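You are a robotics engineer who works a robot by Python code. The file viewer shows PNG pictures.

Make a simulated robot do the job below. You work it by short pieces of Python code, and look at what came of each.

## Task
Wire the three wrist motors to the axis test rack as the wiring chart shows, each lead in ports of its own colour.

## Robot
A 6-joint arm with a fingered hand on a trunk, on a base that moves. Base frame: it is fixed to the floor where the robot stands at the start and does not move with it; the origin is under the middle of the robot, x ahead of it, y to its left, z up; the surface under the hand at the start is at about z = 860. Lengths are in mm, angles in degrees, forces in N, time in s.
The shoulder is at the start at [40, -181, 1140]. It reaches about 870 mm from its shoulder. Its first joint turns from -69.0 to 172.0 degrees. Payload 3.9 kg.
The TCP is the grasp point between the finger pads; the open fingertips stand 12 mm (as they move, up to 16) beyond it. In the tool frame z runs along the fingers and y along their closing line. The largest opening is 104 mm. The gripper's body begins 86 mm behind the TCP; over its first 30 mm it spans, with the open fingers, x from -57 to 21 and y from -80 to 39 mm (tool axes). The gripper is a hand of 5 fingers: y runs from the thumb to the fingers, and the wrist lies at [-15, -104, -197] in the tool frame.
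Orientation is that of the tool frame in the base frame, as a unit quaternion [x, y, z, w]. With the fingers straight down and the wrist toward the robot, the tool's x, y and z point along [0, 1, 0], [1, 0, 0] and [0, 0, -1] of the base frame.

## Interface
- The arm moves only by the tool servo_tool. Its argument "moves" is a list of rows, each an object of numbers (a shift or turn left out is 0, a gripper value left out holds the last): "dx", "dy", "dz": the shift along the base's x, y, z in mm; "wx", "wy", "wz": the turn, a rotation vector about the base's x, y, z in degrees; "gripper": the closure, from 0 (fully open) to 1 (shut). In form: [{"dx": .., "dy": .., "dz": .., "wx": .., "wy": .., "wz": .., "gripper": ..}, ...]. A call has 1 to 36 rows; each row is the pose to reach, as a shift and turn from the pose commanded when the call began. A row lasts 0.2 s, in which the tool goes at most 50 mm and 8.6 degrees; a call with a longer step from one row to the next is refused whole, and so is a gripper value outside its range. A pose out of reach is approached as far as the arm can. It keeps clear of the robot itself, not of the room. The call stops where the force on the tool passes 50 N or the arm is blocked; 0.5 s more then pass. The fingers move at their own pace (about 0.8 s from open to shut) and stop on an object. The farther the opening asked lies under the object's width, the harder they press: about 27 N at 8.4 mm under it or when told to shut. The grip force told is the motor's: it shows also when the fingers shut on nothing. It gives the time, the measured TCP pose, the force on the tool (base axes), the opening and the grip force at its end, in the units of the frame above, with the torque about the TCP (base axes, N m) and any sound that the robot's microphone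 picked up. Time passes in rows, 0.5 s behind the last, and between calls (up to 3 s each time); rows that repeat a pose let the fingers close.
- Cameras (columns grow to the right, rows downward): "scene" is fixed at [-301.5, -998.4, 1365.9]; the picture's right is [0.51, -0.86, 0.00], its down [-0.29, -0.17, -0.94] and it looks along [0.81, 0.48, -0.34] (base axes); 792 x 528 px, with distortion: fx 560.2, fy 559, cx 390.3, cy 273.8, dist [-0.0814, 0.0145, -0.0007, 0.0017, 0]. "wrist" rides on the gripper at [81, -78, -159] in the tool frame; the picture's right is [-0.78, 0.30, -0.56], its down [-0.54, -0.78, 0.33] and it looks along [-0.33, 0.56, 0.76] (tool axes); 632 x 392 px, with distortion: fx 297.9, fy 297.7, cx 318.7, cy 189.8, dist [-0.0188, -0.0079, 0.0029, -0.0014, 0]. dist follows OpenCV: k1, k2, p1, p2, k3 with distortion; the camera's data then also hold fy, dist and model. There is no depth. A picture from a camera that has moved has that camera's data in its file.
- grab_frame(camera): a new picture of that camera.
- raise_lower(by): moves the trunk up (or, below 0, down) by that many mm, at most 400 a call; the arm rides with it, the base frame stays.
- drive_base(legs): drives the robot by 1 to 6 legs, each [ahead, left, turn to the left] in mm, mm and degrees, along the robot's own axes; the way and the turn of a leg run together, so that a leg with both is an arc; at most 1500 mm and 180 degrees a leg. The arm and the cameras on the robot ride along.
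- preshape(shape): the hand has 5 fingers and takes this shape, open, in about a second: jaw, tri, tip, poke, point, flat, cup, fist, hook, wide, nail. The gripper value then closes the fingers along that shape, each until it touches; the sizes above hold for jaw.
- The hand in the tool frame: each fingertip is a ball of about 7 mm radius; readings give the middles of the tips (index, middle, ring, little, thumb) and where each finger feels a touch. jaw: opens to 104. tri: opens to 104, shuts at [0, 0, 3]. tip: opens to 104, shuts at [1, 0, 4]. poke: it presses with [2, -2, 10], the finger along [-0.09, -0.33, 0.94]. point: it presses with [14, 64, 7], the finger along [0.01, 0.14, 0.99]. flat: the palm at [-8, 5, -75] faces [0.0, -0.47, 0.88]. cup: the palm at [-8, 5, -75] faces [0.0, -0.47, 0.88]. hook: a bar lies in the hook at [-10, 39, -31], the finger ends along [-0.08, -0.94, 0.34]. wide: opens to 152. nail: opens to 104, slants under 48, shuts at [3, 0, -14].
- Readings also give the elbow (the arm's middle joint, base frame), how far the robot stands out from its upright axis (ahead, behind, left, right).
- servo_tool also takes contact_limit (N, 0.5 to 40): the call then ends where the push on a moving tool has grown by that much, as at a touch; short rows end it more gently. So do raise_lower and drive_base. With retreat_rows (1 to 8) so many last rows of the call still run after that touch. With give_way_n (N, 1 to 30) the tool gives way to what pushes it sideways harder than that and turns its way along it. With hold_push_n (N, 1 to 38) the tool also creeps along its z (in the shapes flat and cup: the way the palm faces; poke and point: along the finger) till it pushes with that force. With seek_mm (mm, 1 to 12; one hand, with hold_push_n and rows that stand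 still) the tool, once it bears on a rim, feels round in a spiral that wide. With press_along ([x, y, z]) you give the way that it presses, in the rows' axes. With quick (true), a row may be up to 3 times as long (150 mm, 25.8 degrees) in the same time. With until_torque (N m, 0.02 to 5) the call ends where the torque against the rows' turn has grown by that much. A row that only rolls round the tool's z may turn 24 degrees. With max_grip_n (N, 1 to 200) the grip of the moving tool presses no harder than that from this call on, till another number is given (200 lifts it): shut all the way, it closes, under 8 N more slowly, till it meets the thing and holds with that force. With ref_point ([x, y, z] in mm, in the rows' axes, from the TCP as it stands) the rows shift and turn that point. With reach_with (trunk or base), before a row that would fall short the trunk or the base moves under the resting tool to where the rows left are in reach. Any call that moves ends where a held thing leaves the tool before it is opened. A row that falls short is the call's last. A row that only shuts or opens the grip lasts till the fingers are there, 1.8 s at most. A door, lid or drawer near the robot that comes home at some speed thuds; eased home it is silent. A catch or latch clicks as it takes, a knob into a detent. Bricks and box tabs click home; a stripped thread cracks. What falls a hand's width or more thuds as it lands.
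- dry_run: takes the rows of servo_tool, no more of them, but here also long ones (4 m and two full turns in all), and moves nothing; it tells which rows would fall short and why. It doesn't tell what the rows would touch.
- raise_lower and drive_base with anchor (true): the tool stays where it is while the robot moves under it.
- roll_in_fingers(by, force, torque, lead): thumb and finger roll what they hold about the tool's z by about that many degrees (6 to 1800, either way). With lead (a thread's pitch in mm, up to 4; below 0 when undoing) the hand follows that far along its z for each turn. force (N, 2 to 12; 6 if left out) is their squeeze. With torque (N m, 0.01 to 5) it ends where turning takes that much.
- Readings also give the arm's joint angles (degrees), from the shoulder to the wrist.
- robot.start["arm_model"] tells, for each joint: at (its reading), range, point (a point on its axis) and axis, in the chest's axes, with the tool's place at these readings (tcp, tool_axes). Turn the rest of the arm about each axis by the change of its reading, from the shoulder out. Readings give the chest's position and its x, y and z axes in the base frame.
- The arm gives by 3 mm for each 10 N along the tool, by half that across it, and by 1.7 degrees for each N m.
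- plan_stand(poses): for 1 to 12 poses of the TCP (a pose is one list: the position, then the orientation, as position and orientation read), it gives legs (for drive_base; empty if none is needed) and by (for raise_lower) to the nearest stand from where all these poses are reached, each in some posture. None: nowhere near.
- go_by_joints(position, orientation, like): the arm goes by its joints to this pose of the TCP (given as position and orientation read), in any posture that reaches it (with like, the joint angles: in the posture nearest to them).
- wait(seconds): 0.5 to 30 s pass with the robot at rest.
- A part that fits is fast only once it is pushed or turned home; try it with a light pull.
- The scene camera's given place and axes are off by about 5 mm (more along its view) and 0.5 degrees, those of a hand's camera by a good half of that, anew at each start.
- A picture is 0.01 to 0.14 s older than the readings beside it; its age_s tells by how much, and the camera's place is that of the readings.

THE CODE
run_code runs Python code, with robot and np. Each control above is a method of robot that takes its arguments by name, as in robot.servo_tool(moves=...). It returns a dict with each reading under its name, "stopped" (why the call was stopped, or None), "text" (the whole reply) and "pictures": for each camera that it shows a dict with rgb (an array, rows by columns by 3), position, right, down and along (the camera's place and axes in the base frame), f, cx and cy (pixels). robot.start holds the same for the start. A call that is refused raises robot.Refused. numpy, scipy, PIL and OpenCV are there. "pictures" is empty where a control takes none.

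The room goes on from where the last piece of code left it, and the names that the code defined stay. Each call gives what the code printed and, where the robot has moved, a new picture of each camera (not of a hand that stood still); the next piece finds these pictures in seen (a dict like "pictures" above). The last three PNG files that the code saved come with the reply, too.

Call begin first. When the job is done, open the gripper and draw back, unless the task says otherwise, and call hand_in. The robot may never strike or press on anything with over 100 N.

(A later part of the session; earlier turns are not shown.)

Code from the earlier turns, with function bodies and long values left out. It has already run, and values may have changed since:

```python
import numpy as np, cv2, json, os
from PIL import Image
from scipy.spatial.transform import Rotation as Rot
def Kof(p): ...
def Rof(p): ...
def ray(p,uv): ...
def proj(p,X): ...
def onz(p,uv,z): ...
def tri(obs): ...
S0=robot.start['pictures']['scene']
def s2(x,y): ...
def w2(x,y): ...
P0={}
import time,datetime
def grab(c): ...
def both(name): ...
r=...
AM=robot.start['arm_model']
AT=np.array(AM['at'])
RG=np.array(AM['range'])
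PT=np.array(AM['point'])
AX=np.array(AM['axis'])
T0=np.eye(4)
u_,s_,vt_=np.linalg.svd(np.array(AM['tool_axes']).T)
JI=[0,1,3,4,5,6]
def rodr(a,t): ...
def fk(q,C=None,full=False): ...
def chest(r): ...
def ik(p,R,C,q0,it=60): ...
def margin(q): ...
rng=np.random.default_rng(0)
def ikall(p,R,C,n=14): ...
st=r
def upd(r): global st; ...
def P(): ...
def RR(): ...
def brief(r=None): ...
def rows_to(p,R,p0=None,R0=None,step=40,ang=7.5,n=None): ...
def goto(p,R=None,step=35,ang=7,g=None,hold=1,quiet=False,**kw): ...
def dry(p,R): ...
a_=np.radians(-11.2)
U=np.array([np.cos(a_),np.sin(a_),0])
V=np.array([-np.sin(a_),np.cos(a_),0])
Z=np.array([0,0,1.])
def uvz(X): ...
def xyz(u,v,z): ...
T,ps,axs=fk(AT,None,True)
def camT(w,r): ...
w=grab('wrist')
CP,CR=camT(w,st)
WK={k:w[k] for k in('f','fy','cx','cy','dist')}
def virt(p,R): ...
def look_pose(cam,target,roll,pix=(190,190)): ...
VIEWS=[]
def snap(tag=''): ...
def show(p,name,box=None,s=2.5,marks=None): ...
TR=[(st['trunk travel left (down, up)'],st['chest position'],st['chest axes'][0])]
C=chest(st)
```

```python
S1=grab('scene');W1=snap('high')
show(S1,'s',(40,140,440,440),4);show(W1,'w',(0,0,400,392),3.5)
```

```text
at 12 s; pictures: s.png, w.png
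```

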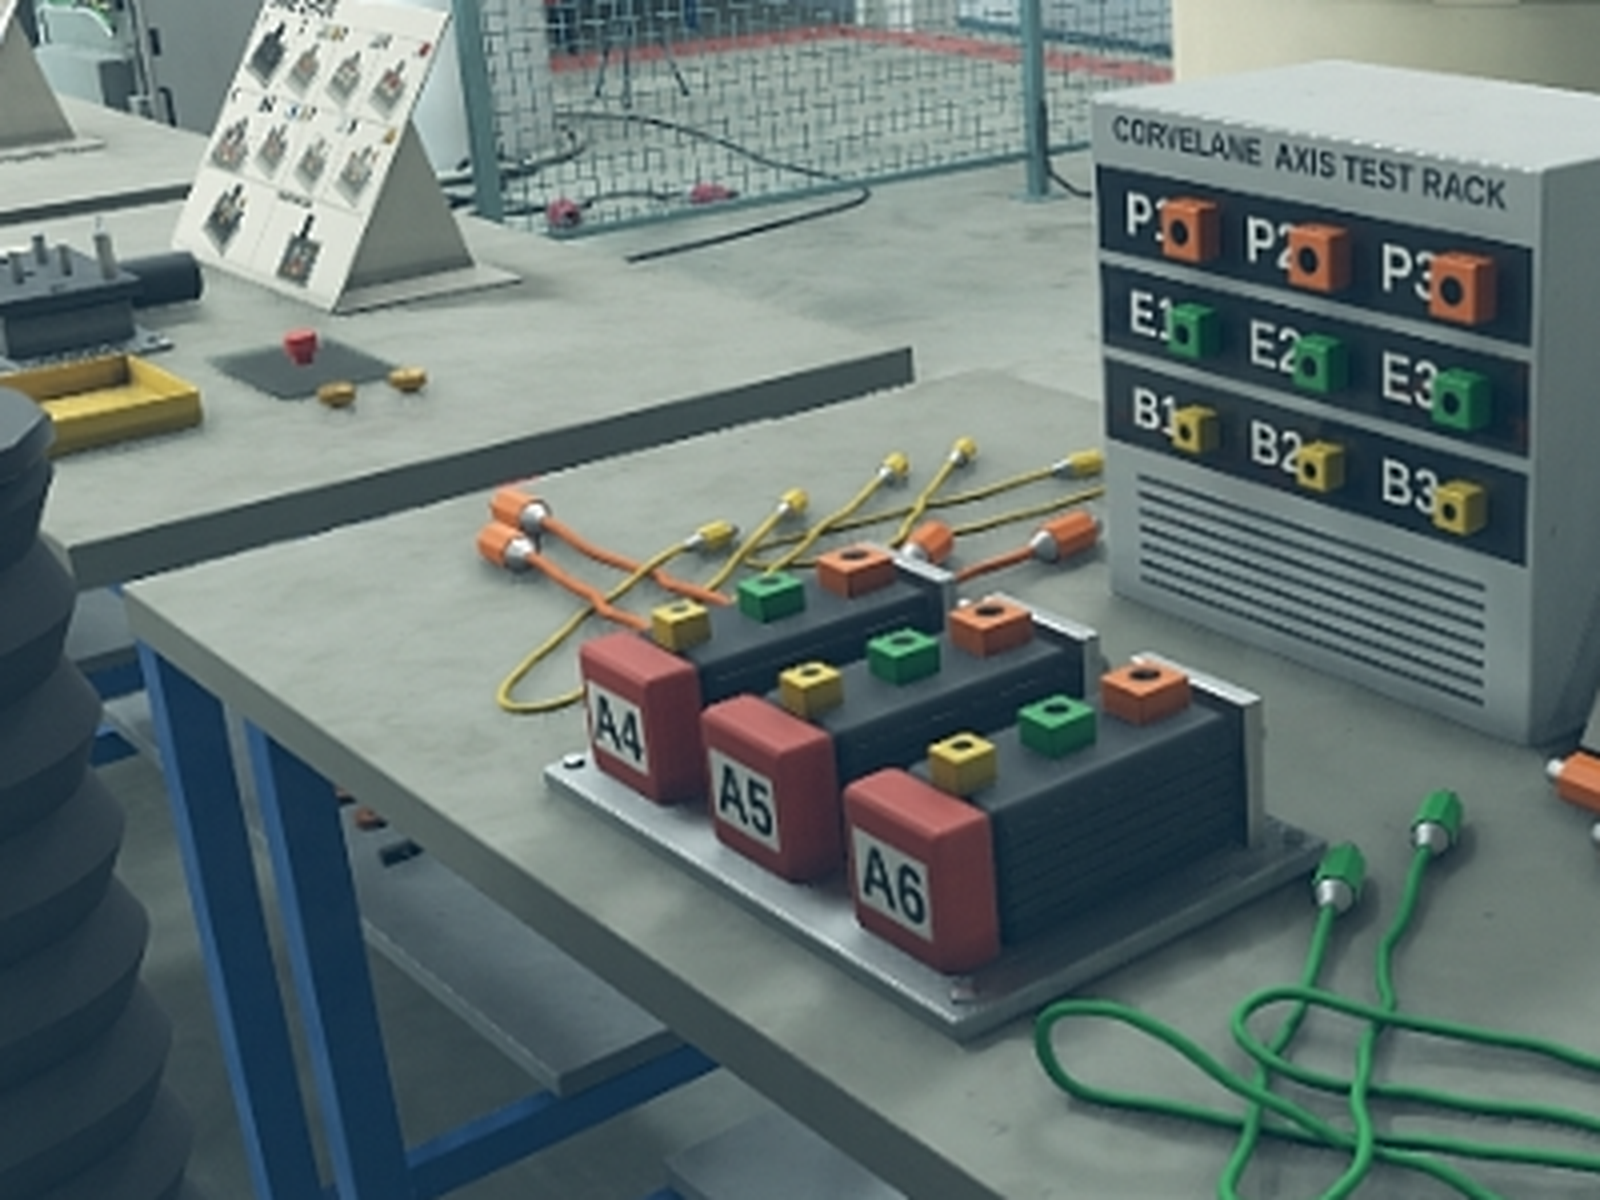

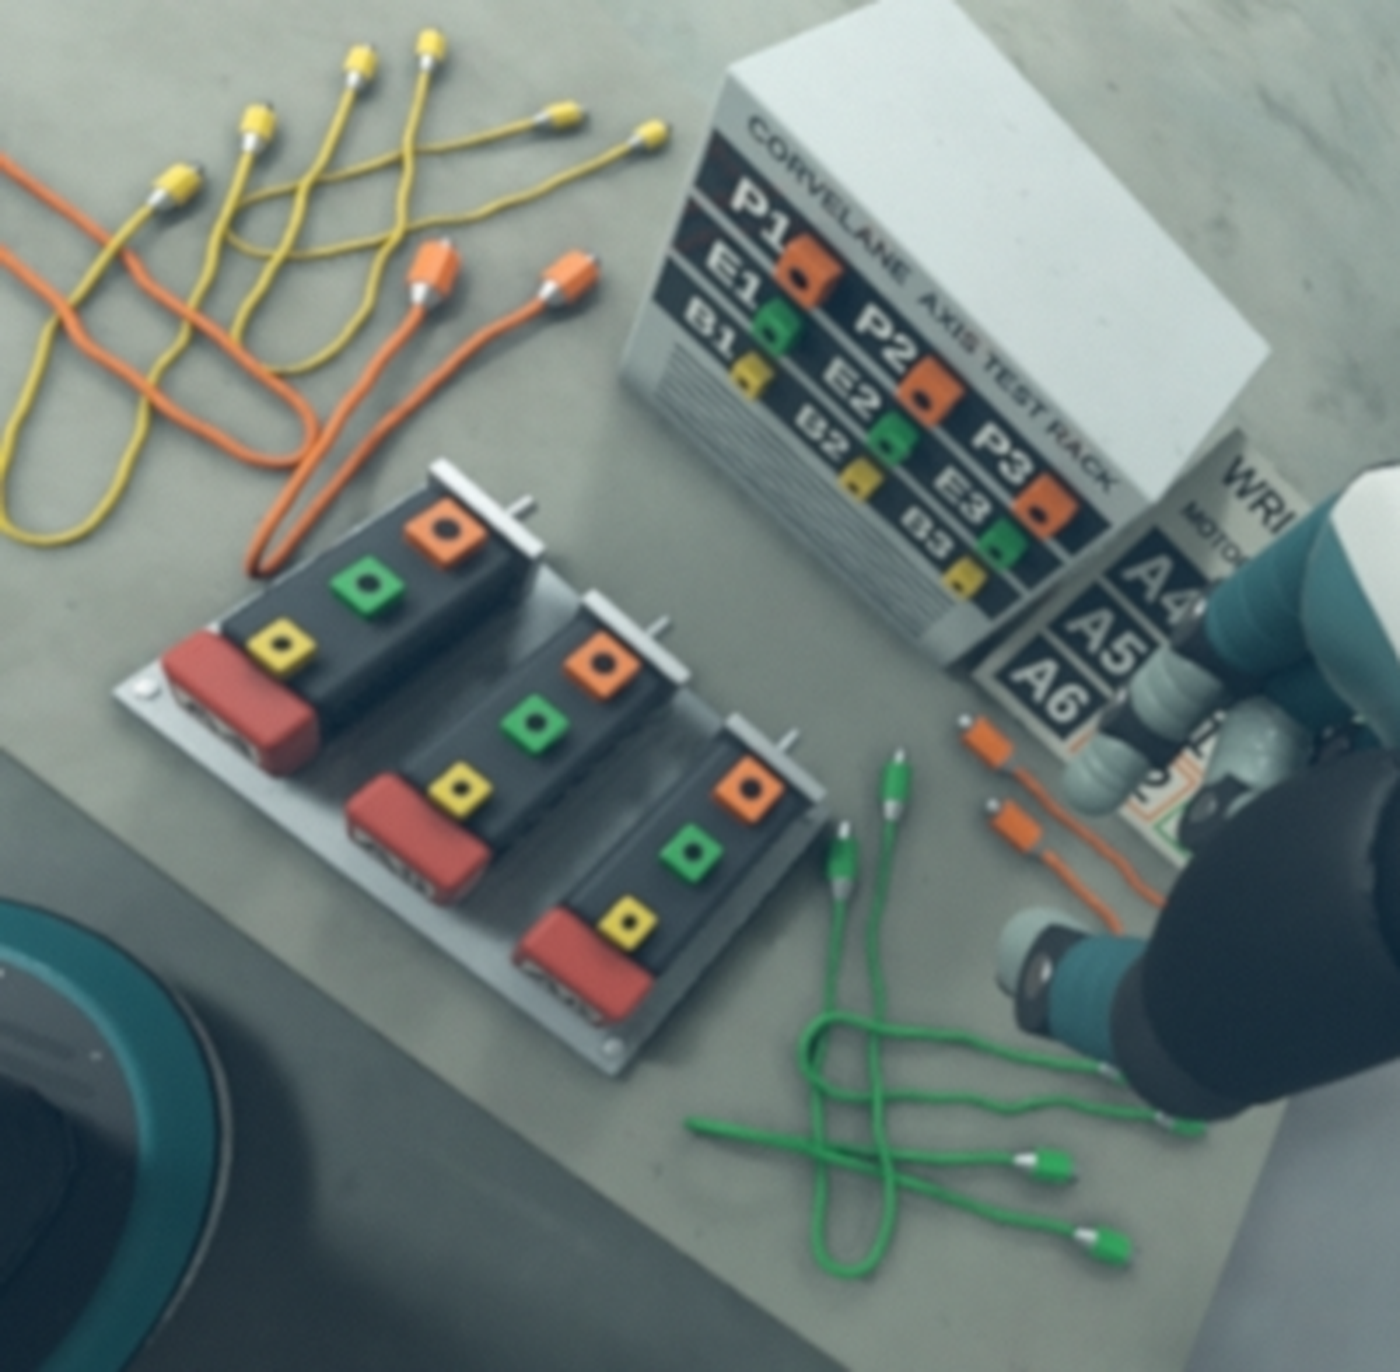

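```python
def un(x,y,box,s): return np.array([box[0]+(x+.5)/s-.5,box[1]+(y+.5)/s-.5])
sb=lambda x,y:un(x,y,(40,140),4);wb=lambda x,y:un(x,y,(0,0),3.5)
for k,(a,b) in {'rackTLf':((1093,98),(728,70)),'rackTRf':((1540,168),(1155,502)),'rackBL':((1112,595),(620,375)),'rackBR':((1530,745),(945,667)),'plateFL':((545,768),(112,690)),'plateFR':((960,1022),(618,1070)),
 'A6flangeR':((1258,700),(827,795)),'A4flangeL':((895,552),(437,460)),'y1':((717,535),(178,183)),'y2':((793,502),(258,122)),'y3':((895,465),(360,63)),'y4':((963,449),(431,46)),'y5':((1086,462),(562,113)),'o3':((930,540),(433,267)),'o4':((1072,532),(573,275)),'gloop':((1045,1030),(690,1125)),'P1':((1180,232),(797,276))}.items():
    X,e=tri([(S1,sb(*a)),(W1,wb(*b))]);print(k,uvz(X),e)
print('rackTRb',uvz(tri([(S0,s2(1032,88)),(W1,wb(1271,349))])[0]))
print('chartTL',uvz(tri([(S0,s2(1025,155)),(W1,wb(1235,430))])[0]))
for n,q in [('chartBL',(885,560)),('chartBR',(1490,778))]: print(n,uvz(onz(S0,s2(*q),860)))
o,d=ray(S0,s2(1657,268));print([uvz(o+d*t) for t in(1050,1100,1150)])
for n,q in [('tabNL',(125,585)),('tabFL',(985,368)),('nb1',(75,550)),('nb2',(910,347))]: print(n,uvz(onz(S1,sb(*q),860)))
print(uvz(onz(W1,wb(0,748),860)),uvz(onz(W1,wb(850,1370),860)),uvz(onz(W1,wb(1185,1370),860)),uvz(onz(W1,wb(1290,1110),860)))
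```

```text
rackTLf [ 739.4  -39.6 1169.8] [0.5, 0.6]
rackTRf [ 735.9 -372.3 1170.3] [0.1, 0.1]
rackBL [739.5 -38.3 862.8] [0.1, 0.1]
rackBR [ 738.6 -372.9  866.1] [0.6, 0.4]
plateFL [365.4 -27.5 872.5] [0.2, 0.3]
plateFR [ 365.2 -374.4  870.1] [0.6, 0.6]
A6flangeR [ 554.5 -357.6  947.4] [0.1, 0.0]
A4flangeL [566.4 -48.6 938.8] [3.3, 3.9]
y1 [614.8 212.1 875.4] [0.2, 0.3]
y2 [686.4 230.3 876. ] [0.0, 0.0]
y3 [780.1 243.8 876.8] [0.3, 0.4]
y4 [836.3 237.8 876.8] [0.2, 0.2]
y5 [879.9 152.  874.7] [0.3, 0.3]
o3 [692.4  86.1 881. ] [0.7, 0.8]
o4 [768.9  35.6 878.4] [0.4, 0.5]
gloop [ 364.1 -428.3  889. ] [0.9, 0.7]
P1 [ 722.7 -129.  1106.5] [0.4, 0.5]
rackTRb [ 937.5 -373.9 1170.1]
chartTL [ 895.6 -397.1 1129.8]
chartBL [ 762.9 -386.2  860. ]
chartBR [ 759.5 -813.1  860. ]
[array([ 896.6, -818.4, 1126.4]), array([ 944.2, -808. , 1115. ]), array([ 991.7, -797.5, 1103.6])]
tabNL [322.1 457.1 860. ]
tabFL [1023.9  452.9  860. ]
nb1 [322.8 554.8 860. ]
nb2 [1023.2  558.5  860. ]
[313.8 -14.9 860. ] [ 308.6 -610.7  860. ] [ 426.5 -849.8  860. ] [ 644.9 -855.8  860. ]
at 12 s; pictures: none, as the robot has not moved
```

```python
def brodr(a,t):
    K=np.array([[0,-a[2],a[1]],[a[2],0,-a[0]],[-a[1],a[0],0]]);return np.eye(3)+np.sin(t)[:,None,None]*K+(1-np.cos(t))[:,None,None]*(K@K)
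def bfk(Q):
    N=len(Q);R=np.tile(np.eye(3),(N,1,1));t=np.zeros((N,3));ps=[];axs=[]
    for i in JI:
        ps.append(R@PT[i]+t);axs.append(R@AX[i])
        E=brodr(AX[i],np.radians(Q[:,i]-AT[i]));t=t+np.einsum('nij,nj->ni',R,PT[i]-E@PT[i]);R=R@E
    return R@T0[:3,3]+t,R@T0[:3,:3],np.stack(ps,1),np.stack(axs,1)
def bik(p,R,Q,it=30):
    Q=Q.copy();act=np.arange(len(Q));err=np.zeros(len(Q));sv=np.zeros(len(Q))
    for k in range(it):
        t,Rc,ps,axs=bfk(Q[act])
        e=np.c_[p[act]-t,200*Rot.from_matrix(R[act]@Rc.transpose(0,2,1)).as_rotvec()]
        err[act]=np.linalg.norm(e,axis=1)
        J=np.concatenate([np.cross(axs,t[:,None]-ps),200*axs],2).transpose(0,2,1)
        JJ=J@J.transpose(0,2,1)
        done=err[act]<0.5
        if done.any(): sv[act[done]]=np.sqrt(np.abs(np.linalg.eigvalsh(JJ[done])[:,0]))
        dq=np.einsum('nji,nj->ni',J,np.linalg.solve(JJ+100*np.eye(6),e[...,None])[...,0])
        m=np.abs(dq).max(1,keepdims=True);dq*=np.minimum(1,0.5/(m+1e-9))
        act=act[~done];dq=dq[~done]
        if not len(act):break
        Qa=Q[act];Qa[:,JI]+=np.degrees(dq);Q[act]=np.clip(Qa,RG[:,0],RG[:,1])
    return Q,err,sv
def bmargin(Q): return np.minimum(Q-RG[:,0],RG[:,1]-Q)[:,JI].min(1)
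# chest as function of (u,v,heading rel. to U, trunk rise)
def bchest(B):
    h=np.radians(B[:,2]-11.2);t=B[:,3]
    x=np.interp(t,[-248,-100,0,100,200],[100,35,-0.5,-22,-31]);pit=np.interp(t,[-248,-100,0,100,200],[0.5,0.24,0.115,0.0324,0])
    Rh=brodr(Z,h);R=Rh@brodr(np.array([0,1.,0]),pit)
    pos=B[:,:1]*U+B[:,1:2]*V+np.einsum('nij,nj->ni',Rh,np.c_[x,-2.5+0*x,1143.2+t])
    return pos,R
TZ=863.
BOX=[((310,-852,800),(1020,457,TZ)),((320,555,800),(1025,1800,TZ)),((365,-375,TZ),(590,-27,873)),((738,-374,TZ),(940,-38,1171)),((720,-347,975),(740,-112,1124))]
for v_ in(-88,-202,-316):
    BOX+=[((378,v_-40,TZ),(563,v_+40,948)),((405,v_-17,TZ),(540,v_+17,960))]
for k in range(8): BOX.append(((758+k*17,-820,TZ),(1000,-385,TZ+34*(k+1))))
BOX=np.array(BOX,float)
def sdist(X,box=None):
    box=BOX if box is None else box
    Y=uvz(X)[...,None,:];d=np.maximum(box[:,0]-Y,Y-box[:,1])
    return (np.linalg.norm(np.maximum(d,0),axis=-1)+np.minimum(d.max(-1),0)).min(-1)
HS=np.array([(0,-30,-17,10),(0,-40,-45,12),(0,-45,-65,17),(0,-48,-90,19),(3,30,-17,9),(8,35,-45,9),(12,30,-70,10),(12,30,-90,11),
 (-9,30,-38,9),(-9,5,-36,9),(-27,30,-40,9),(-27,5,-40,9),(-46,28,-52,9),(-42,5,-50,9),(-48,28,-85,10),(-48,0,-105,12),(-44,-30,-120,14),(-40,-55,-135,18),(5,0,-110,16),(2,-35,-125,20),(-15,-65,-145,40),(-15,-104,-197,48),(86,-85,-168,25)],float)
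def hand_clear(p,R,box=None):
    d=sdist(p+HS[:,:3]@R.T,box)-HS[:,3];return d.min(),int(d.argmin())
def arm_pts(ps,axs):
    sh=ps[:,1];el=ps[:,2];f0=ps[:,3];f1=f0+206*axs[:,3];w=ps[:,4]
    return np.stack([sh*.5+el*.5,el,f0,f0*.5+f1*.5,f1,w],1),np.array([55,65,50,45,50,50.])
SEEDS=np.array([[20,100,0,90,100,-70,10],[50,40,0,80,30,-70,0],[0,60,0,80,-60,60,100],[0,100,0,80,-70,70,-100],[60,70,0,60,60,30,0],[100,60,0,60,-40,-60,0]],float)
def solve_bases(p,R,B,seeds=SEEDS,Q0=None):
    cp,cR=bchest(B);pl=np.einsum('nji,nj->ni',cR,p-cp);Rl=cR.transpose(0,2,1)@R
    N=len(B);best=np.full(N,-99.);BQ=np.zeros((N,7))
    wl=pl+Rl@np.array([-15,-104,-197.]);ok=np.where(np.linalg.norm(wl-PT[1],axis=1)<720)[0]
    if not len(ok): return best,BQ
    for s in ([None] if Q0 is not None else seeds):
        Q,e,sv=bik(pl[ok],Rl[ok],Q0[ok] if s is None else np.tile(s,(len(ok),1)))
        _,_,ps,axs=bfk(Q);ap,rad=arm_pts(ps,axs)
        cl=(sdist(np.einsum('nij,nkj->nki',cR[ok],ap)+cp[ok][:,None])-rad).min(1)
        body=(np.linalg.norm(np.maximum(np.abs(ap[:,1:]-np.array([0,0,-200]))-np.array([90,110,400]),0),axis=-1)-rad[1:]).min(1)
        sc=np.minimum.reduce([bmargin(Q),sv*0.7,cl*0.7,body*0.7]);sc[e>0.6]=-99
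        b=sc>best[ok];best[ok[b]]=sc[b];BQ[ok[b]]=Q[b]
    return best,BQ
def Rgrasp(n,back,th,s):
    # n nose direction; back: unit vector across the plug toward the hand
    c,sn=np.cos(np.radians(th)),np.sin(np.radians(th))
    z=c*n-sn*back;x=s*(sn*n+c*back);return np.array([x,np.cross(z,x),z]).T
def hdir(a): return np.cos(np.radians(a))*U+np.sin(np.radians(a))*V
def randB(N,v0):
    return np.c_[rng.uniform(-150,15,N),rng.uniform(v0-600,v0+700,N),rng.uniform(-70,100,N),rng.uniform(-100,200,N)]
t0=time.time()
B=randB(700,-200)
for s in(1,-1):
  for th in(45,60):
    print('motor s',s,'th',th)
    for az in range(60,301,30):
        R=Rgrasp(-Z,hdir(az),th,s);p=xyz(471,-202,980)
        sc,Q=solve_bases(p,R,B);i=sc.argmax()
        print('   back az',az,'hand',np.round(hand_clear(p,R)),'n>10',(sc>10).sum(),'best',round(sc[i]),B[i],Q[i])
print(time.time()-t0)
```

```text
motor s 1 th 45
   back az 60 hand [21.  4.] n>10 75 best 46 [-66.9 384.    9.5 199.1] [ 26.9  33.3   0.   57.7 -23.8 -69.5  17.4]
   back az 90 hand [21.  4.] n>10 85 best 56 [-139.6  381.7   10.5  144.3] [ 25.2  41.7   0.   68.   -1.2 -55.7  -9.6]
   back az 120 hand [22.  0.] n>10 106 best 55 [-65.5 340.9  -6.6 148.9] [ 22.6  31.8   0.   88.3  25.9 -54.9 -52.4]
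   back az 150 hand [22.  0.] n>10 126 best 52 [-73.  272.  -14.5 171.9] [  33.7   29.1    0.    57.9 -111.1   58.3   63. ]
   back az 180 hand [24.  4.] n>10 122 best 57 [-118.  -784.5   94.6  135.2] [ 28.5  36.2   0.   71.6  -2.9 -58.1 -15.4]
   back az 210 hand [21.  4.] n>10 105 best 52 [ -91.4 -320.3   38.   193.3] [   7.9   35.     0.    90.2 -106.3   56.    72.7]
   back az 240 hand [21.  4.] n>10 88 best 55 [ -22.  -706.8   76.2  143.6] [  28.    37.5    0.    67.7 -104.9   60.    68.4]
   back az 270 hand [21.  4.] n>10 51 best 39 [ -26.4 -685.4   85.3  174.1] [  22.2   51.5    0.    73.2   98.3  -76.2 -125.2]
   back az 300 hand [22.  0.] n>10 18 best 20 [  8.8 -83.3  37.6 100.1] [-46.  111.5   0.   79.9 -28.5  95.1 -32.4]
motor s 1 th 60
   back az 60 hand [17.  4.] n>10 71 best 42 [-118.4  373.5    4.3   65.6] [ 52.   22.9   0.   46.3 -47.4 -72.6   3.2]
   back az 90 hand [17.  4.] n>10 77 best 47 [-124.9  468.9   -4.1   46.7] [ 50.8  27.7   0.   54.9 -17.8 -47.  -31. ]
   back az 120 hand [18.  0.] n>10 97 best 53 [-80.  415.8 -10.7  92.5] [ 32.2  30.1   0.   79.8  24.2 -44.7 -67. ]
   back az 150 hand [19.  0.] n>10 123 best 50 [-106.2  319.6  -15.3   66.9] [  41.6   32.4    0.    60.3 -105.2   54.4   55.5]
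   back az 180 hand [20.  4.] n>10 122 best 53 [-118.  -784.5   94.6  135.2] [ 25.9  31.6   0.   68.5 -24.  -50.9 -11.1]
   back az 210 hand [17.  4.] n>10 109 best 44 [-120.4  -20.2   13.9  133.5] [  13.1   49.5    0.    96.4  104.2  -64.3 -128.1]
   back az 240 hand [17.  4.] n>10 89 best 47 [ -22.  -706.8   76.2  143.6] [ 16.5  33.2   0.   96.9  60.1 -49.  -96.7]
   back az 270 hand [17.  4.] n>10 55 best 38 [   8.5 -491.8   58.1  159.1] [  12.4   41.2    0.    99.3  102.6  -77.2 -133.8]
   back az 300 hand [18.  0.] n>10 17 best 19 [ -14.3 -530.6   76.4   46.6] [  19.2   70.9    0.    82.6  136.7  -96.5 -150.2]
motor s -1 th 45
   back az 60 hand [22.  0.] n>10 1 best 12 [ -27.2 -421.9   93.4  139.2] [ -17.7   85.2    0.    69.   138.7 -103.2  -65.7]
   back az 90 hand [22.  0.] n>10 6 best 18 [-24.2 394.5  25.9  68.9] [ -45.9  110.3    0.    71.5   94.2  -96.6 -151. ]
   back az 120 hand [22. 10.] n>10 41 best 24 [-115.8  387.4   83.5  -43.5] [133.1 122.9   0.   34.5 -74.6 -71.1 117.1]
   back az 150 hand [17. 12.] n>10 67 best 41 [-124.9  468.9   -4.1   46.7] [ 58.7  25.8   0.   43.3 -30.9 -67.7 118.2]
   back az 180 hand [17. 13.] n>10 80 best 57 [-124.9  468.9   -4.1   46.7] [ 47.3  36.8   0.   60.8   3.3 -57.6  87.3]
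   back az 210 hand [22.  0.] n>10 98 best 54 [-135.8  294.4    3.2   92.9] [ 16.9  47.6   0.   90.2  27.  -52.9  83.7]
   back az 240 hand [22.  0.] n>10 109 best 49 [-114.3  219.    -8.8  101.5] [ 35.2  28.5   0.   82.2  50.1 -65.7  33.5]
   back az 270 hand [22.  0.] n>10 95 best 59 [-107.4 -787.2   92.2  158.7] [ 20.9  36.    0.   72.8  -5.6 -54.6 109. ]
   back az 300 hand [22. 10.] n>10 94 best 52 [-135.7 -740.2   80.6   57.6] [ 34.   43.9   0.   80.6  40.5 -57.6  59.5]
motor s -1 th 60
   back az 60 hand [ 9. 12.] n>10 0 best 2 [ -21.7 -296.3   96.1  178.1] [-60.9  93.8   0.   64.4 161.7 -99.9 -88.3]
   back az 90 hand [10. 12.] n>10 2 best 12 [  5.5 431.5  36.8 182.8] [  -9.2   71.7    0.    37.8 -152.2  102.8    9.7]
   back az 120 hand [10. 12.] n>10 40 best 26 [-80.  415.8 -10.7  92.5] [ 60.1  14.6   0.   42.4 123.3  84.9 -33.6]
   back az 150 hand [ 0. 12.] n>10 58 best 30 [-80.7 165.9   1.1 180.6] [ 17.4   8.2   0.   96.7 127.1  85.3 -47.5]
   back az 180 hand [-0. 13.] n>10 75 best 46 [-105.3  495.   -18.    -7.9] [ 58.2  23.4   0.   59.4   2.7 -46.8  84.2]
   back az 210 hand [11. 11.] n>10 103 best 51 [-12.4 401.  -25.7  16.1] [ 42.4  28.4   0.   85.3  45.7 -58.4  53.8]
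   back az 240 hand [ 9. 12.] n>10 117 best 50 [-113.3  234.   -10.1  -14.1] [ 42.2  39.4   0.   91.   68.7 -64.6  45.7]
   back az 270 hand [10. 12.] n>10 98 best 49 [-139.2   14.7    6.2  117. ] [ 25.9  35.4   0.   84.7  82.4 -62.5  21.2]
   back az 300 hand [10. 12.] n>10 95 best 46 [ -22.  -706.8   76.2  143.6] [ 13.5  28.6   0.   93.6  30.8 -39.1  69.3]
28.078337907791138
at 12 s; pictures: none, as the robot has not moved
```

```python
def curB():
    x,y,h=st['robot x, y, heading'];b=uvz([x,y,0]);return np.array([b[0],b[1],h+11.2,st['chest position'][2]-1143.2])
def interp(a,b,step=30,ang=6):
    (p0,R0),(p1,R1)=a,b;w=Rot.from_matrix(R1@R0.T).as_rotvec()
    n=max(1,int(np.ceil(max(np.linalg.norm(p1-p0)/step,np.degrees(np.linalg.norm(w))/ang))))
    return [(p0+(p1-p0)*t,Rot.from_rotvec(w*t).as_matrix()@R0) for t in np.arange(1,n+1)/n]
def follow(poses,B,Q,step=60,ang=12):
    # track a Cartesian path from joint guesses Q at poses[0]; returns min score, end Q
    sc,Q=solve_bases(*poses[0],B,Q0=Q)
    for a,b in zip(poses[:-1],poses[1:]):
        for p,R in interp(a,b,step,ang):
            ok=np.where(sc>-20)[0]
            if not len(ok): return sc,Q
            s,Qn=solve_bases(p,R,B[ok],Q0=Q[ok]);s[np.abs(Qn-Q[ok]).max(1)>50]=-99
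            sc[ok]=np.minimum(sc[ok],s);Q[ok]=Qn
    return sc,Q
def check(poses):
    poses=[(P(),RR())]+list(poses)
    sc,Q=follow(poses,curB()[None],np.array([st['joint angles']],float),30,6)
    hc=min(hand_clear(p,R) for a,b in zip(poses[:-1],poses[1:]) for p,R in interp(a,b,15,4))
    print('path score',round(sc[0],1),'endq',Q[0],'hand clear',np.round(hc));return sc[0],hc[0]
def drive(u,v,h=None,anchor=False,turn_first=False):
    b=curB();h=b[2] if h is None else h
    assert u<=22
    d=xyz(u-b[0],v-b[1],0);hh=np.radians((h if turn_first else b[2])-11.2)
    tr=[float(d[0]*np.cos(hh)+d[1]*np.sin(hh)),float(-d[0]*np.sin(hh)+d[1]*np.cos(hh)),0.];tu=[0.,0.,float(h-b[2])]
    legs=[l for l in ([tu,tr] if turn_first else [tr,tu]) if np.abs(l).max()>1]
    if legs:
        upd(robot.drive_base(legs=legs,**({'anchor':True} if anchor else {})));brief()
    print('base',curB())
print(curB())
for roll in(0,15,30):
    p,R=look_pose(xyz(450,-540,1250),xyz(540,-600,863),roll);print(roll,uvz(p));check([(p,R)])
```

```text
[  1.5  -2.1  11.2 201.7]
0 [ 510.1 -644.5 1096. ]
path score -99.0 endq [0. 0. 0. 0. 0. 0. 0.] hand clear [234.   4.]
15 [ 489.3 -647.9 1091.7]
path score -99.0 endq [0. 0. 0. 0. 0. 0. 0.] hand clear [231.   4.]
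30 [ 468.5 -645.8 1086.5]
path score -99.0 endq [0. 0. 0. 0. 0. 0. 0.] hand clear [227.   4.]
at 12 s; pictures: none, as the robot has not moved
```

```python
SEED1=np.array([[20,100,0,90,100,-70,10],[35,40,0,75,10,-60,0],[35,40,0,75,20,-60,90],[25,40,0,85,60,-60,-90]],float)
BLO=np.array([-200,-1100,-40,-60]);BHI=np.array([15,900,100,195])
def plan(poses,N=1200,seeds=SEED1,near=None,wn=1.0,cap=35,lo=None,hi=None):
    lo=BLO if lo is None else np.array(lo);hi=BHI if hi is None else np.array(hi)
    near=curB() if near is None else near
    v0=np.mean([p@V for p,R in poses]);B=rng.uniform(lo,hi,(N,4));B[:,1]=rng.uniform(v0-650,v0+700,N);B[0]=np.clip(near,lo,hi)
    def ev(B,Q=None):
        if Q is None: _,Q=solve_bases(*poses[0],B,seeds)
        sc,Qe=follow(poses,B,Q.copy());_,Q=solve_bases(*poses[0],B,Q0=Q)
        return sc,np.minimum(sc,cap)+0.1*sc-wn*np.linalg.norm((B-near)*[1/100,1/100,1/15,1/100],axis=1),Q,Qe
    sc,ob,Q,Qe=ev(B)
    for sig in(1,.5,.25):
        top=np.argsort(-ob)[:8];idx=np.repeat(top,30)
        B2=np.clip(B[idx]+rng.normal(size=(len(idx),4))*np.array([40,70,10,50])*sig,lo,hi);B2[::30]=B[top]
        B=B2;sc,ob,Q,Qe=ev(B,Q[idx])
    i=ob.argmax();print('stand',B[i],'score',round(sc[i],1),'q0',Q[i],'q1',Qe[i]);return B[i],Q[i],sc[i]
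t0=time.time()
for roll in(-60,-30,0,30):
    ps=[look_pose(xyz(450,-540,1400),xyz(540,-600,863),roll),look_pose(xyz(470,-560,1200),xyz(540,-600,863),roll)]
    print(roll);plan(ps)
print(time.time()-t0)
```

```text
-60
stand [  14.7 -278.9   21.9  178.5] score 21.0 q0 [ -4.2 125.6   0.  105.2 121.1 -61.3 -35.5] q1 [-29.  113.6   0.  105.6  96.2 -38.9 -26.2]
-30
stand [ -10.1 -306.2   19.9  195. ] score 23.5 q0 [ -6.6 123.5   0.  107.1 110.1 -56.5  -1.7] q1 [-35.9 115.8   0.  104.4  83.4 -31.3  13. ]
0
stand [ -86.1 -327.1   22.7  195. ] score 26.3 q0 [ -8.5 120.3   0.  102.9  99.6 -59.   31.1] q1 [-39.7 115.5   0.   98.3  75.7 -31.8  48.6]
30
stand [ -33.6 -240.9    9.4  186.4] score 27.9 q0 [ -4.4 118.6   0.  111.7  92.4 -62.3  57.5] q1 [-38.1 114.4   0.  105.6  63.2 -36.1  78.6]
6.607724905014038
at 12 s; pictures: none, as the robot has not moved
```

```python
drive(-40,-320,22)
ps=[look_pose(xyz(450,-540,1400),xyz(540,-600,863),-15),look_pose(xyz(470,-560,1200),xyz(540,-600,863),-15)]
sc,hc=check(ps)
if sc>10 and hc>50:
    goto(*ps[0]);a=snap('r1');show(a,'a',(0,0,420,392),3)
    goto(*ps[1]);a=snap('r2');show(a,'b',(0,0,420,392),3.5)
```

```text
p [266.1, -655.3, 1446.4] F [0.5, 0.0, -0.5] T [-0.02, 0.0, 0.02] w 21.6 gf 0.0 q [42.5, 118.9, 0.0, 118.4, 118.2, -81.7, 24.9] 
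base [ -40.1 -320.2   22.2  201.5]
path score -99.0 endq [0. 0. 0. 0. 0. 0. 0.] hand clear [180.   4.]
at 17 s; pictures: scene, wrist
```

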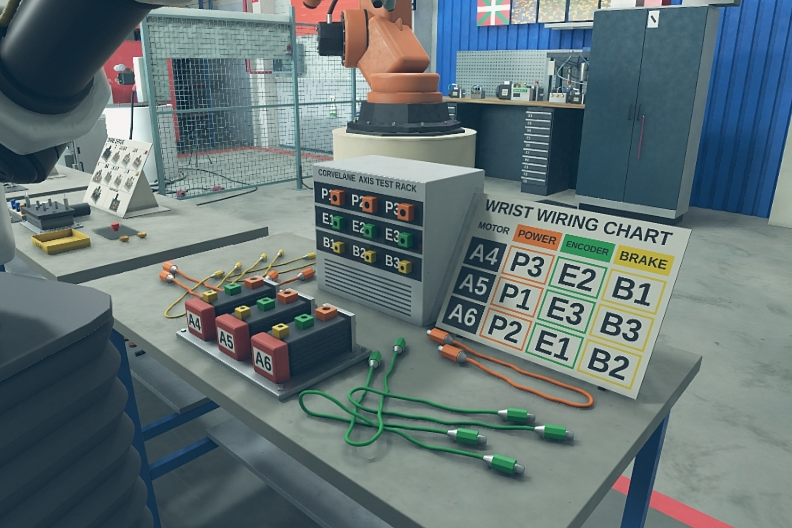

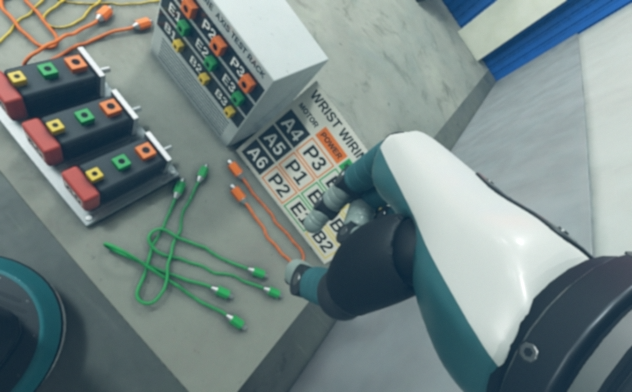

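```python
snap('r0')
print(dry(*ps[0]))
def quat(R): return [float(x) for x in Rot.from_matrix(R).as_quat()]
def gj(p,R,like=None):
    if like is None:
        s,Q=solve_bases(p,R,curB()[None],SEED1);like=Q[0];print('like',like,s)
    upd(robot.go_by_joints(position=[float(x) for x in p],orientation=quat(R),like=[float(x) for x in like]));brief()
gj(*ps[0]);a=snap('r1');show(a,'a',(0,0,420,392),3)
print(curB(),fk(st['joint angles'],chest(st))[:3,3])
sc,hc=check(ps[1:])
if sc>10 and hc>50:
    goto(*ps[1]);a=snap('r2');show(a,'b',(0,0,420,392),3.5)
```

```text
every row is in reach
fingertips at the last pose, as now bent (base frame): [[404.0, -713.0, 1234.0], [400.0, -715.0, 1290.0], [402.0, -729.0, 1301.0], [406.0, -739.0, 1310.0], [372.0, -720.0, 1246.0]]
like [ -2.6 114.6   0.  107.9  97.7 -63.7  17.8] [25.9]
p [387.8, -718.0, 1240.3] F [-0.4, 0.0, -0.6] T [-0.02, -0.02, 0.01] w 21.6 gf 0.0 q [-1.4, 114.8, 0.0, 109.1, 97.3, -64.5, 18.7] 
[ -40.1 -320.2   22.2  201.1] [ 387.4 -714.4 1244.2]
path score 18.9 endq [-34.8 109.9   0.  103.1  74.2 -35.5  31.7] hand clear [180.   4.]
p [410.7, -742.7, 1044.3] F [0.2, 0.8, -0.9] T [-0.03, 0.0, 0.01] w 21.6 gf 0.1 q [-33.2, 109.4, 0.0, 104.1, 74.4, -37.2, 31.3]
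at 22 s; pictures: scene, wrist, a.png, b.png
```

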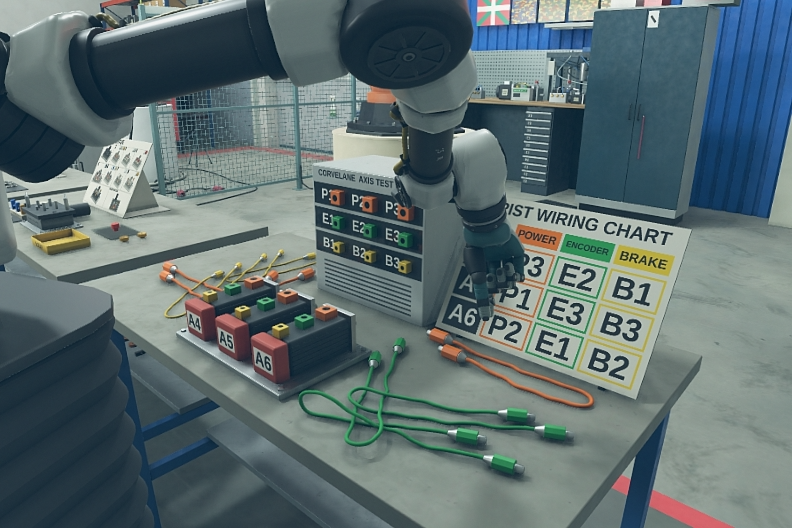

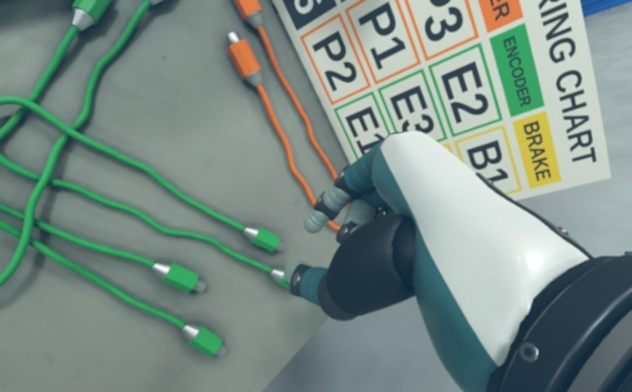

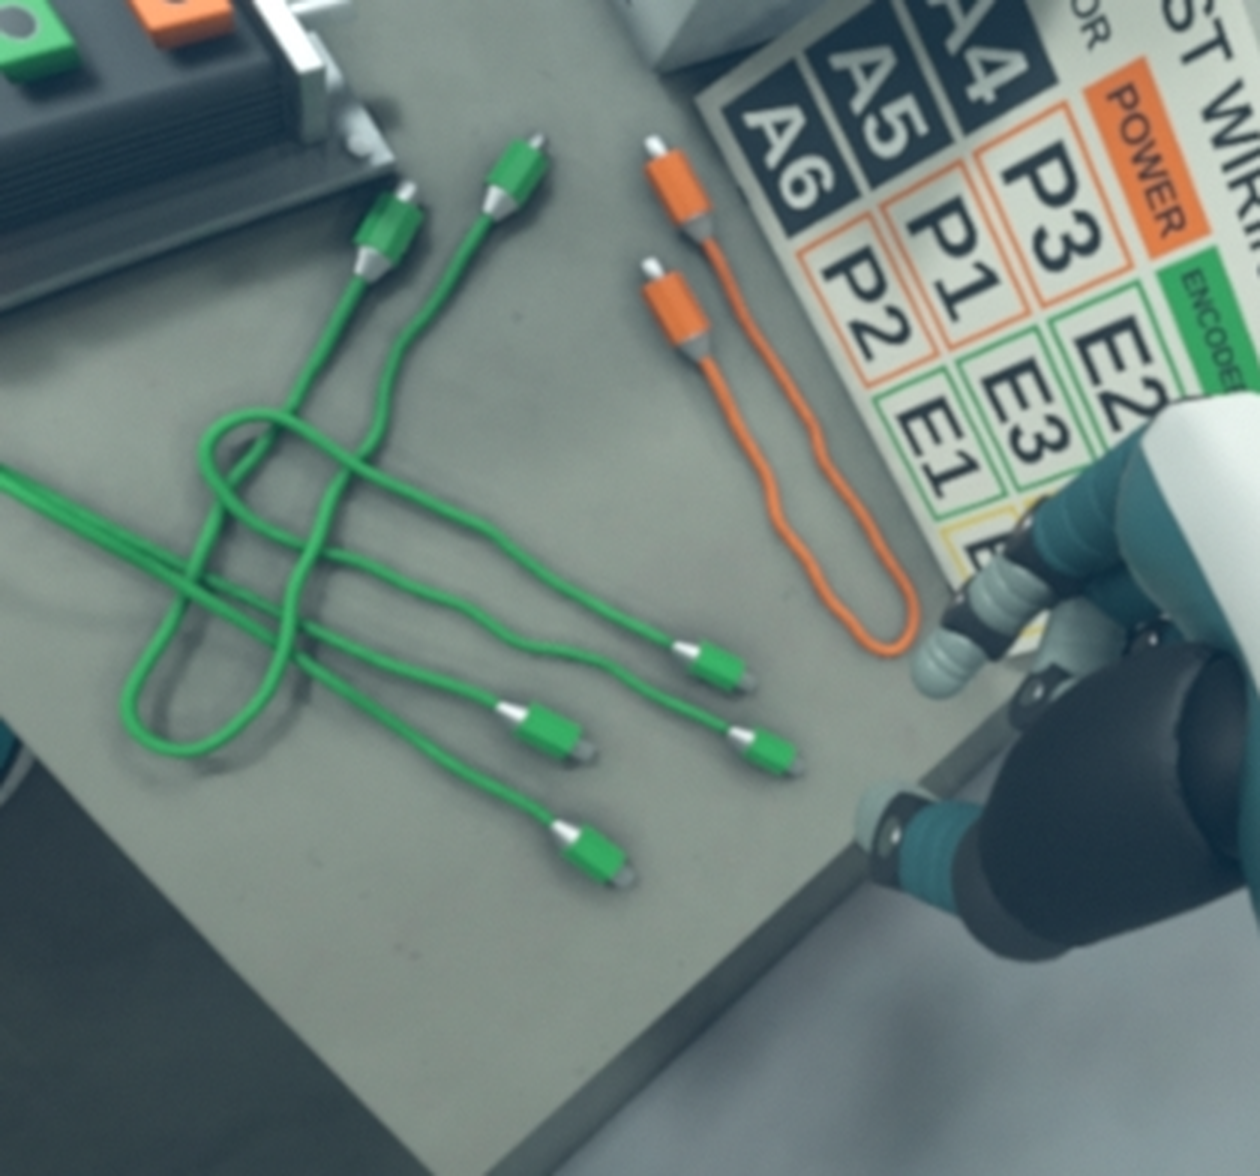

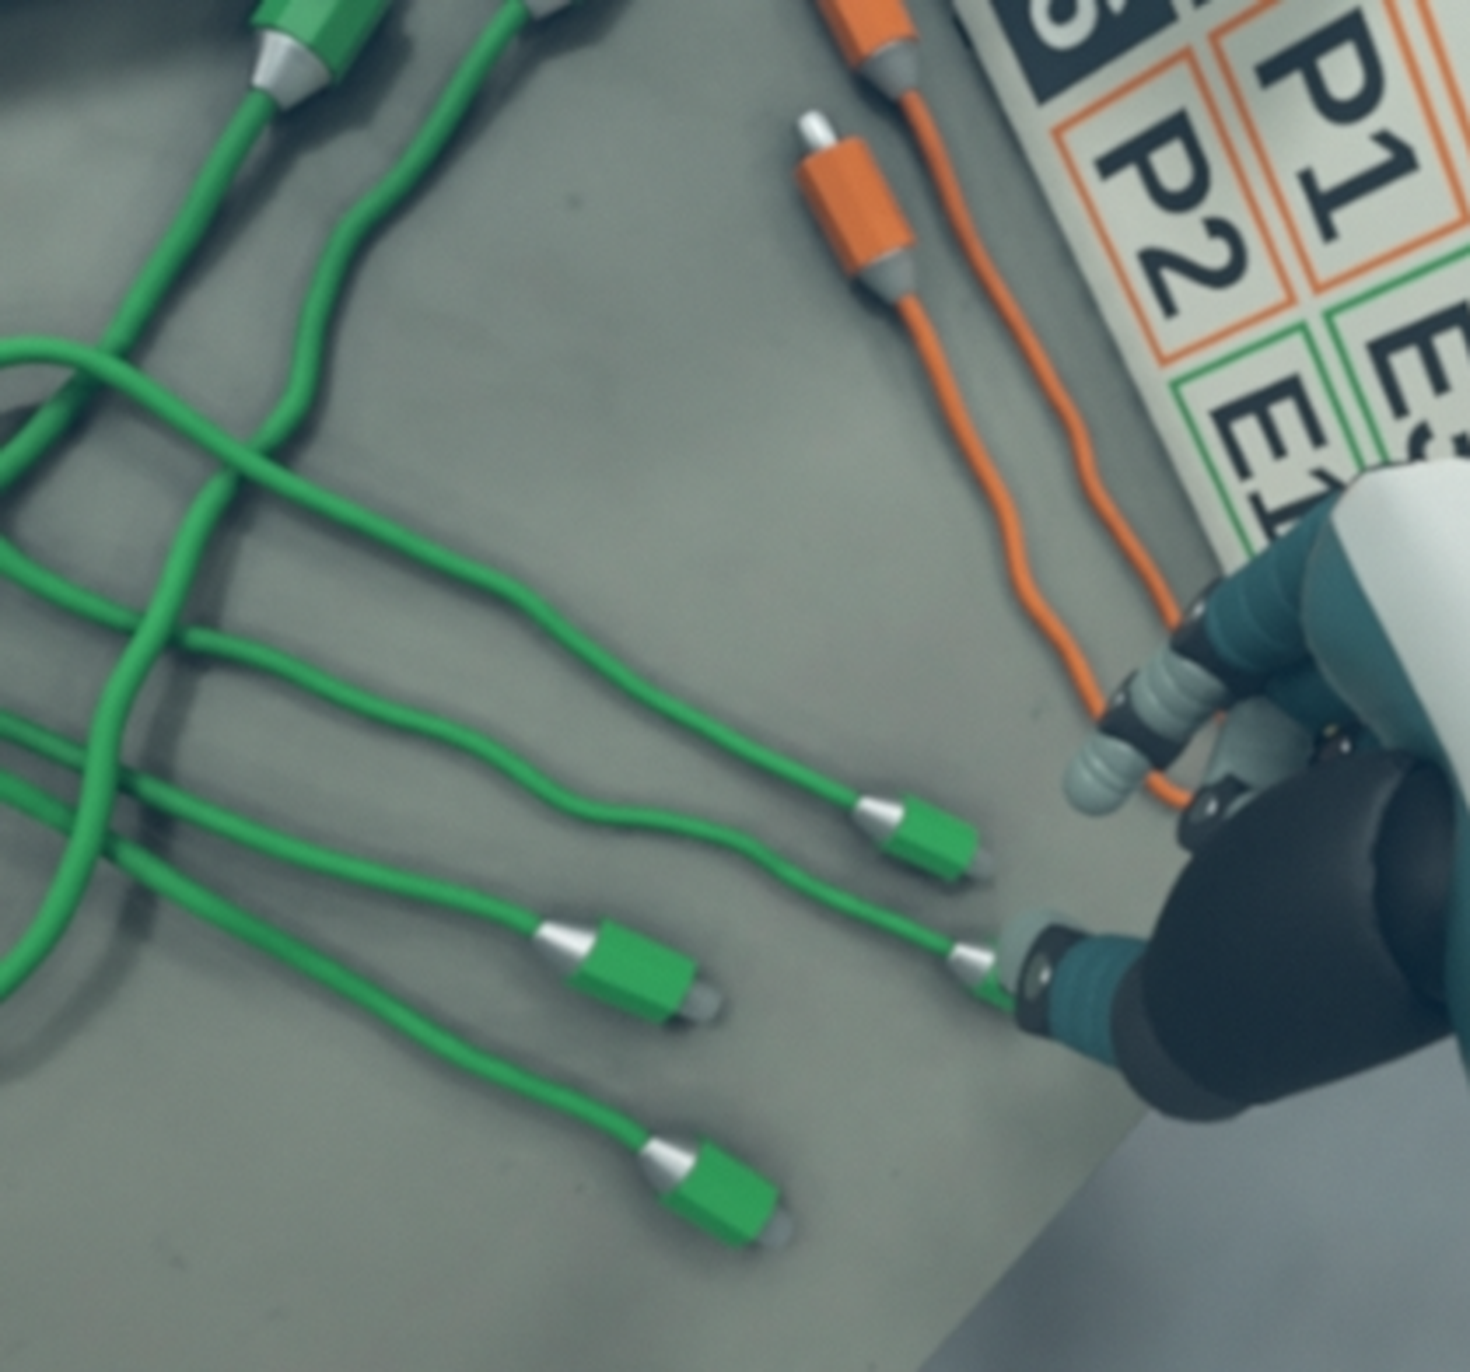

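```python
S2=grab('scene');cam=VIEWS[-1]['position']
hp=P()+HS[:,:3]@RR().T
a=show(S2,None,(360,100,580,340),4,marks=proj(S2,np.vstack([cam,hp,P()])))
b=show(S2,None,(360,100,580,340),4)
Image.fromarray(np.hstack([a,b])).save('a.png')
a=show(VIEWS[-1],None,(140,245,240,365),8);b=show(VIEWS[-1],None,(200,0,300,120),8)
Image.fromarray(np.hstack([a,b])).save('b.png')
```

```text
at 22 s; pictures: a.png, b.png
```

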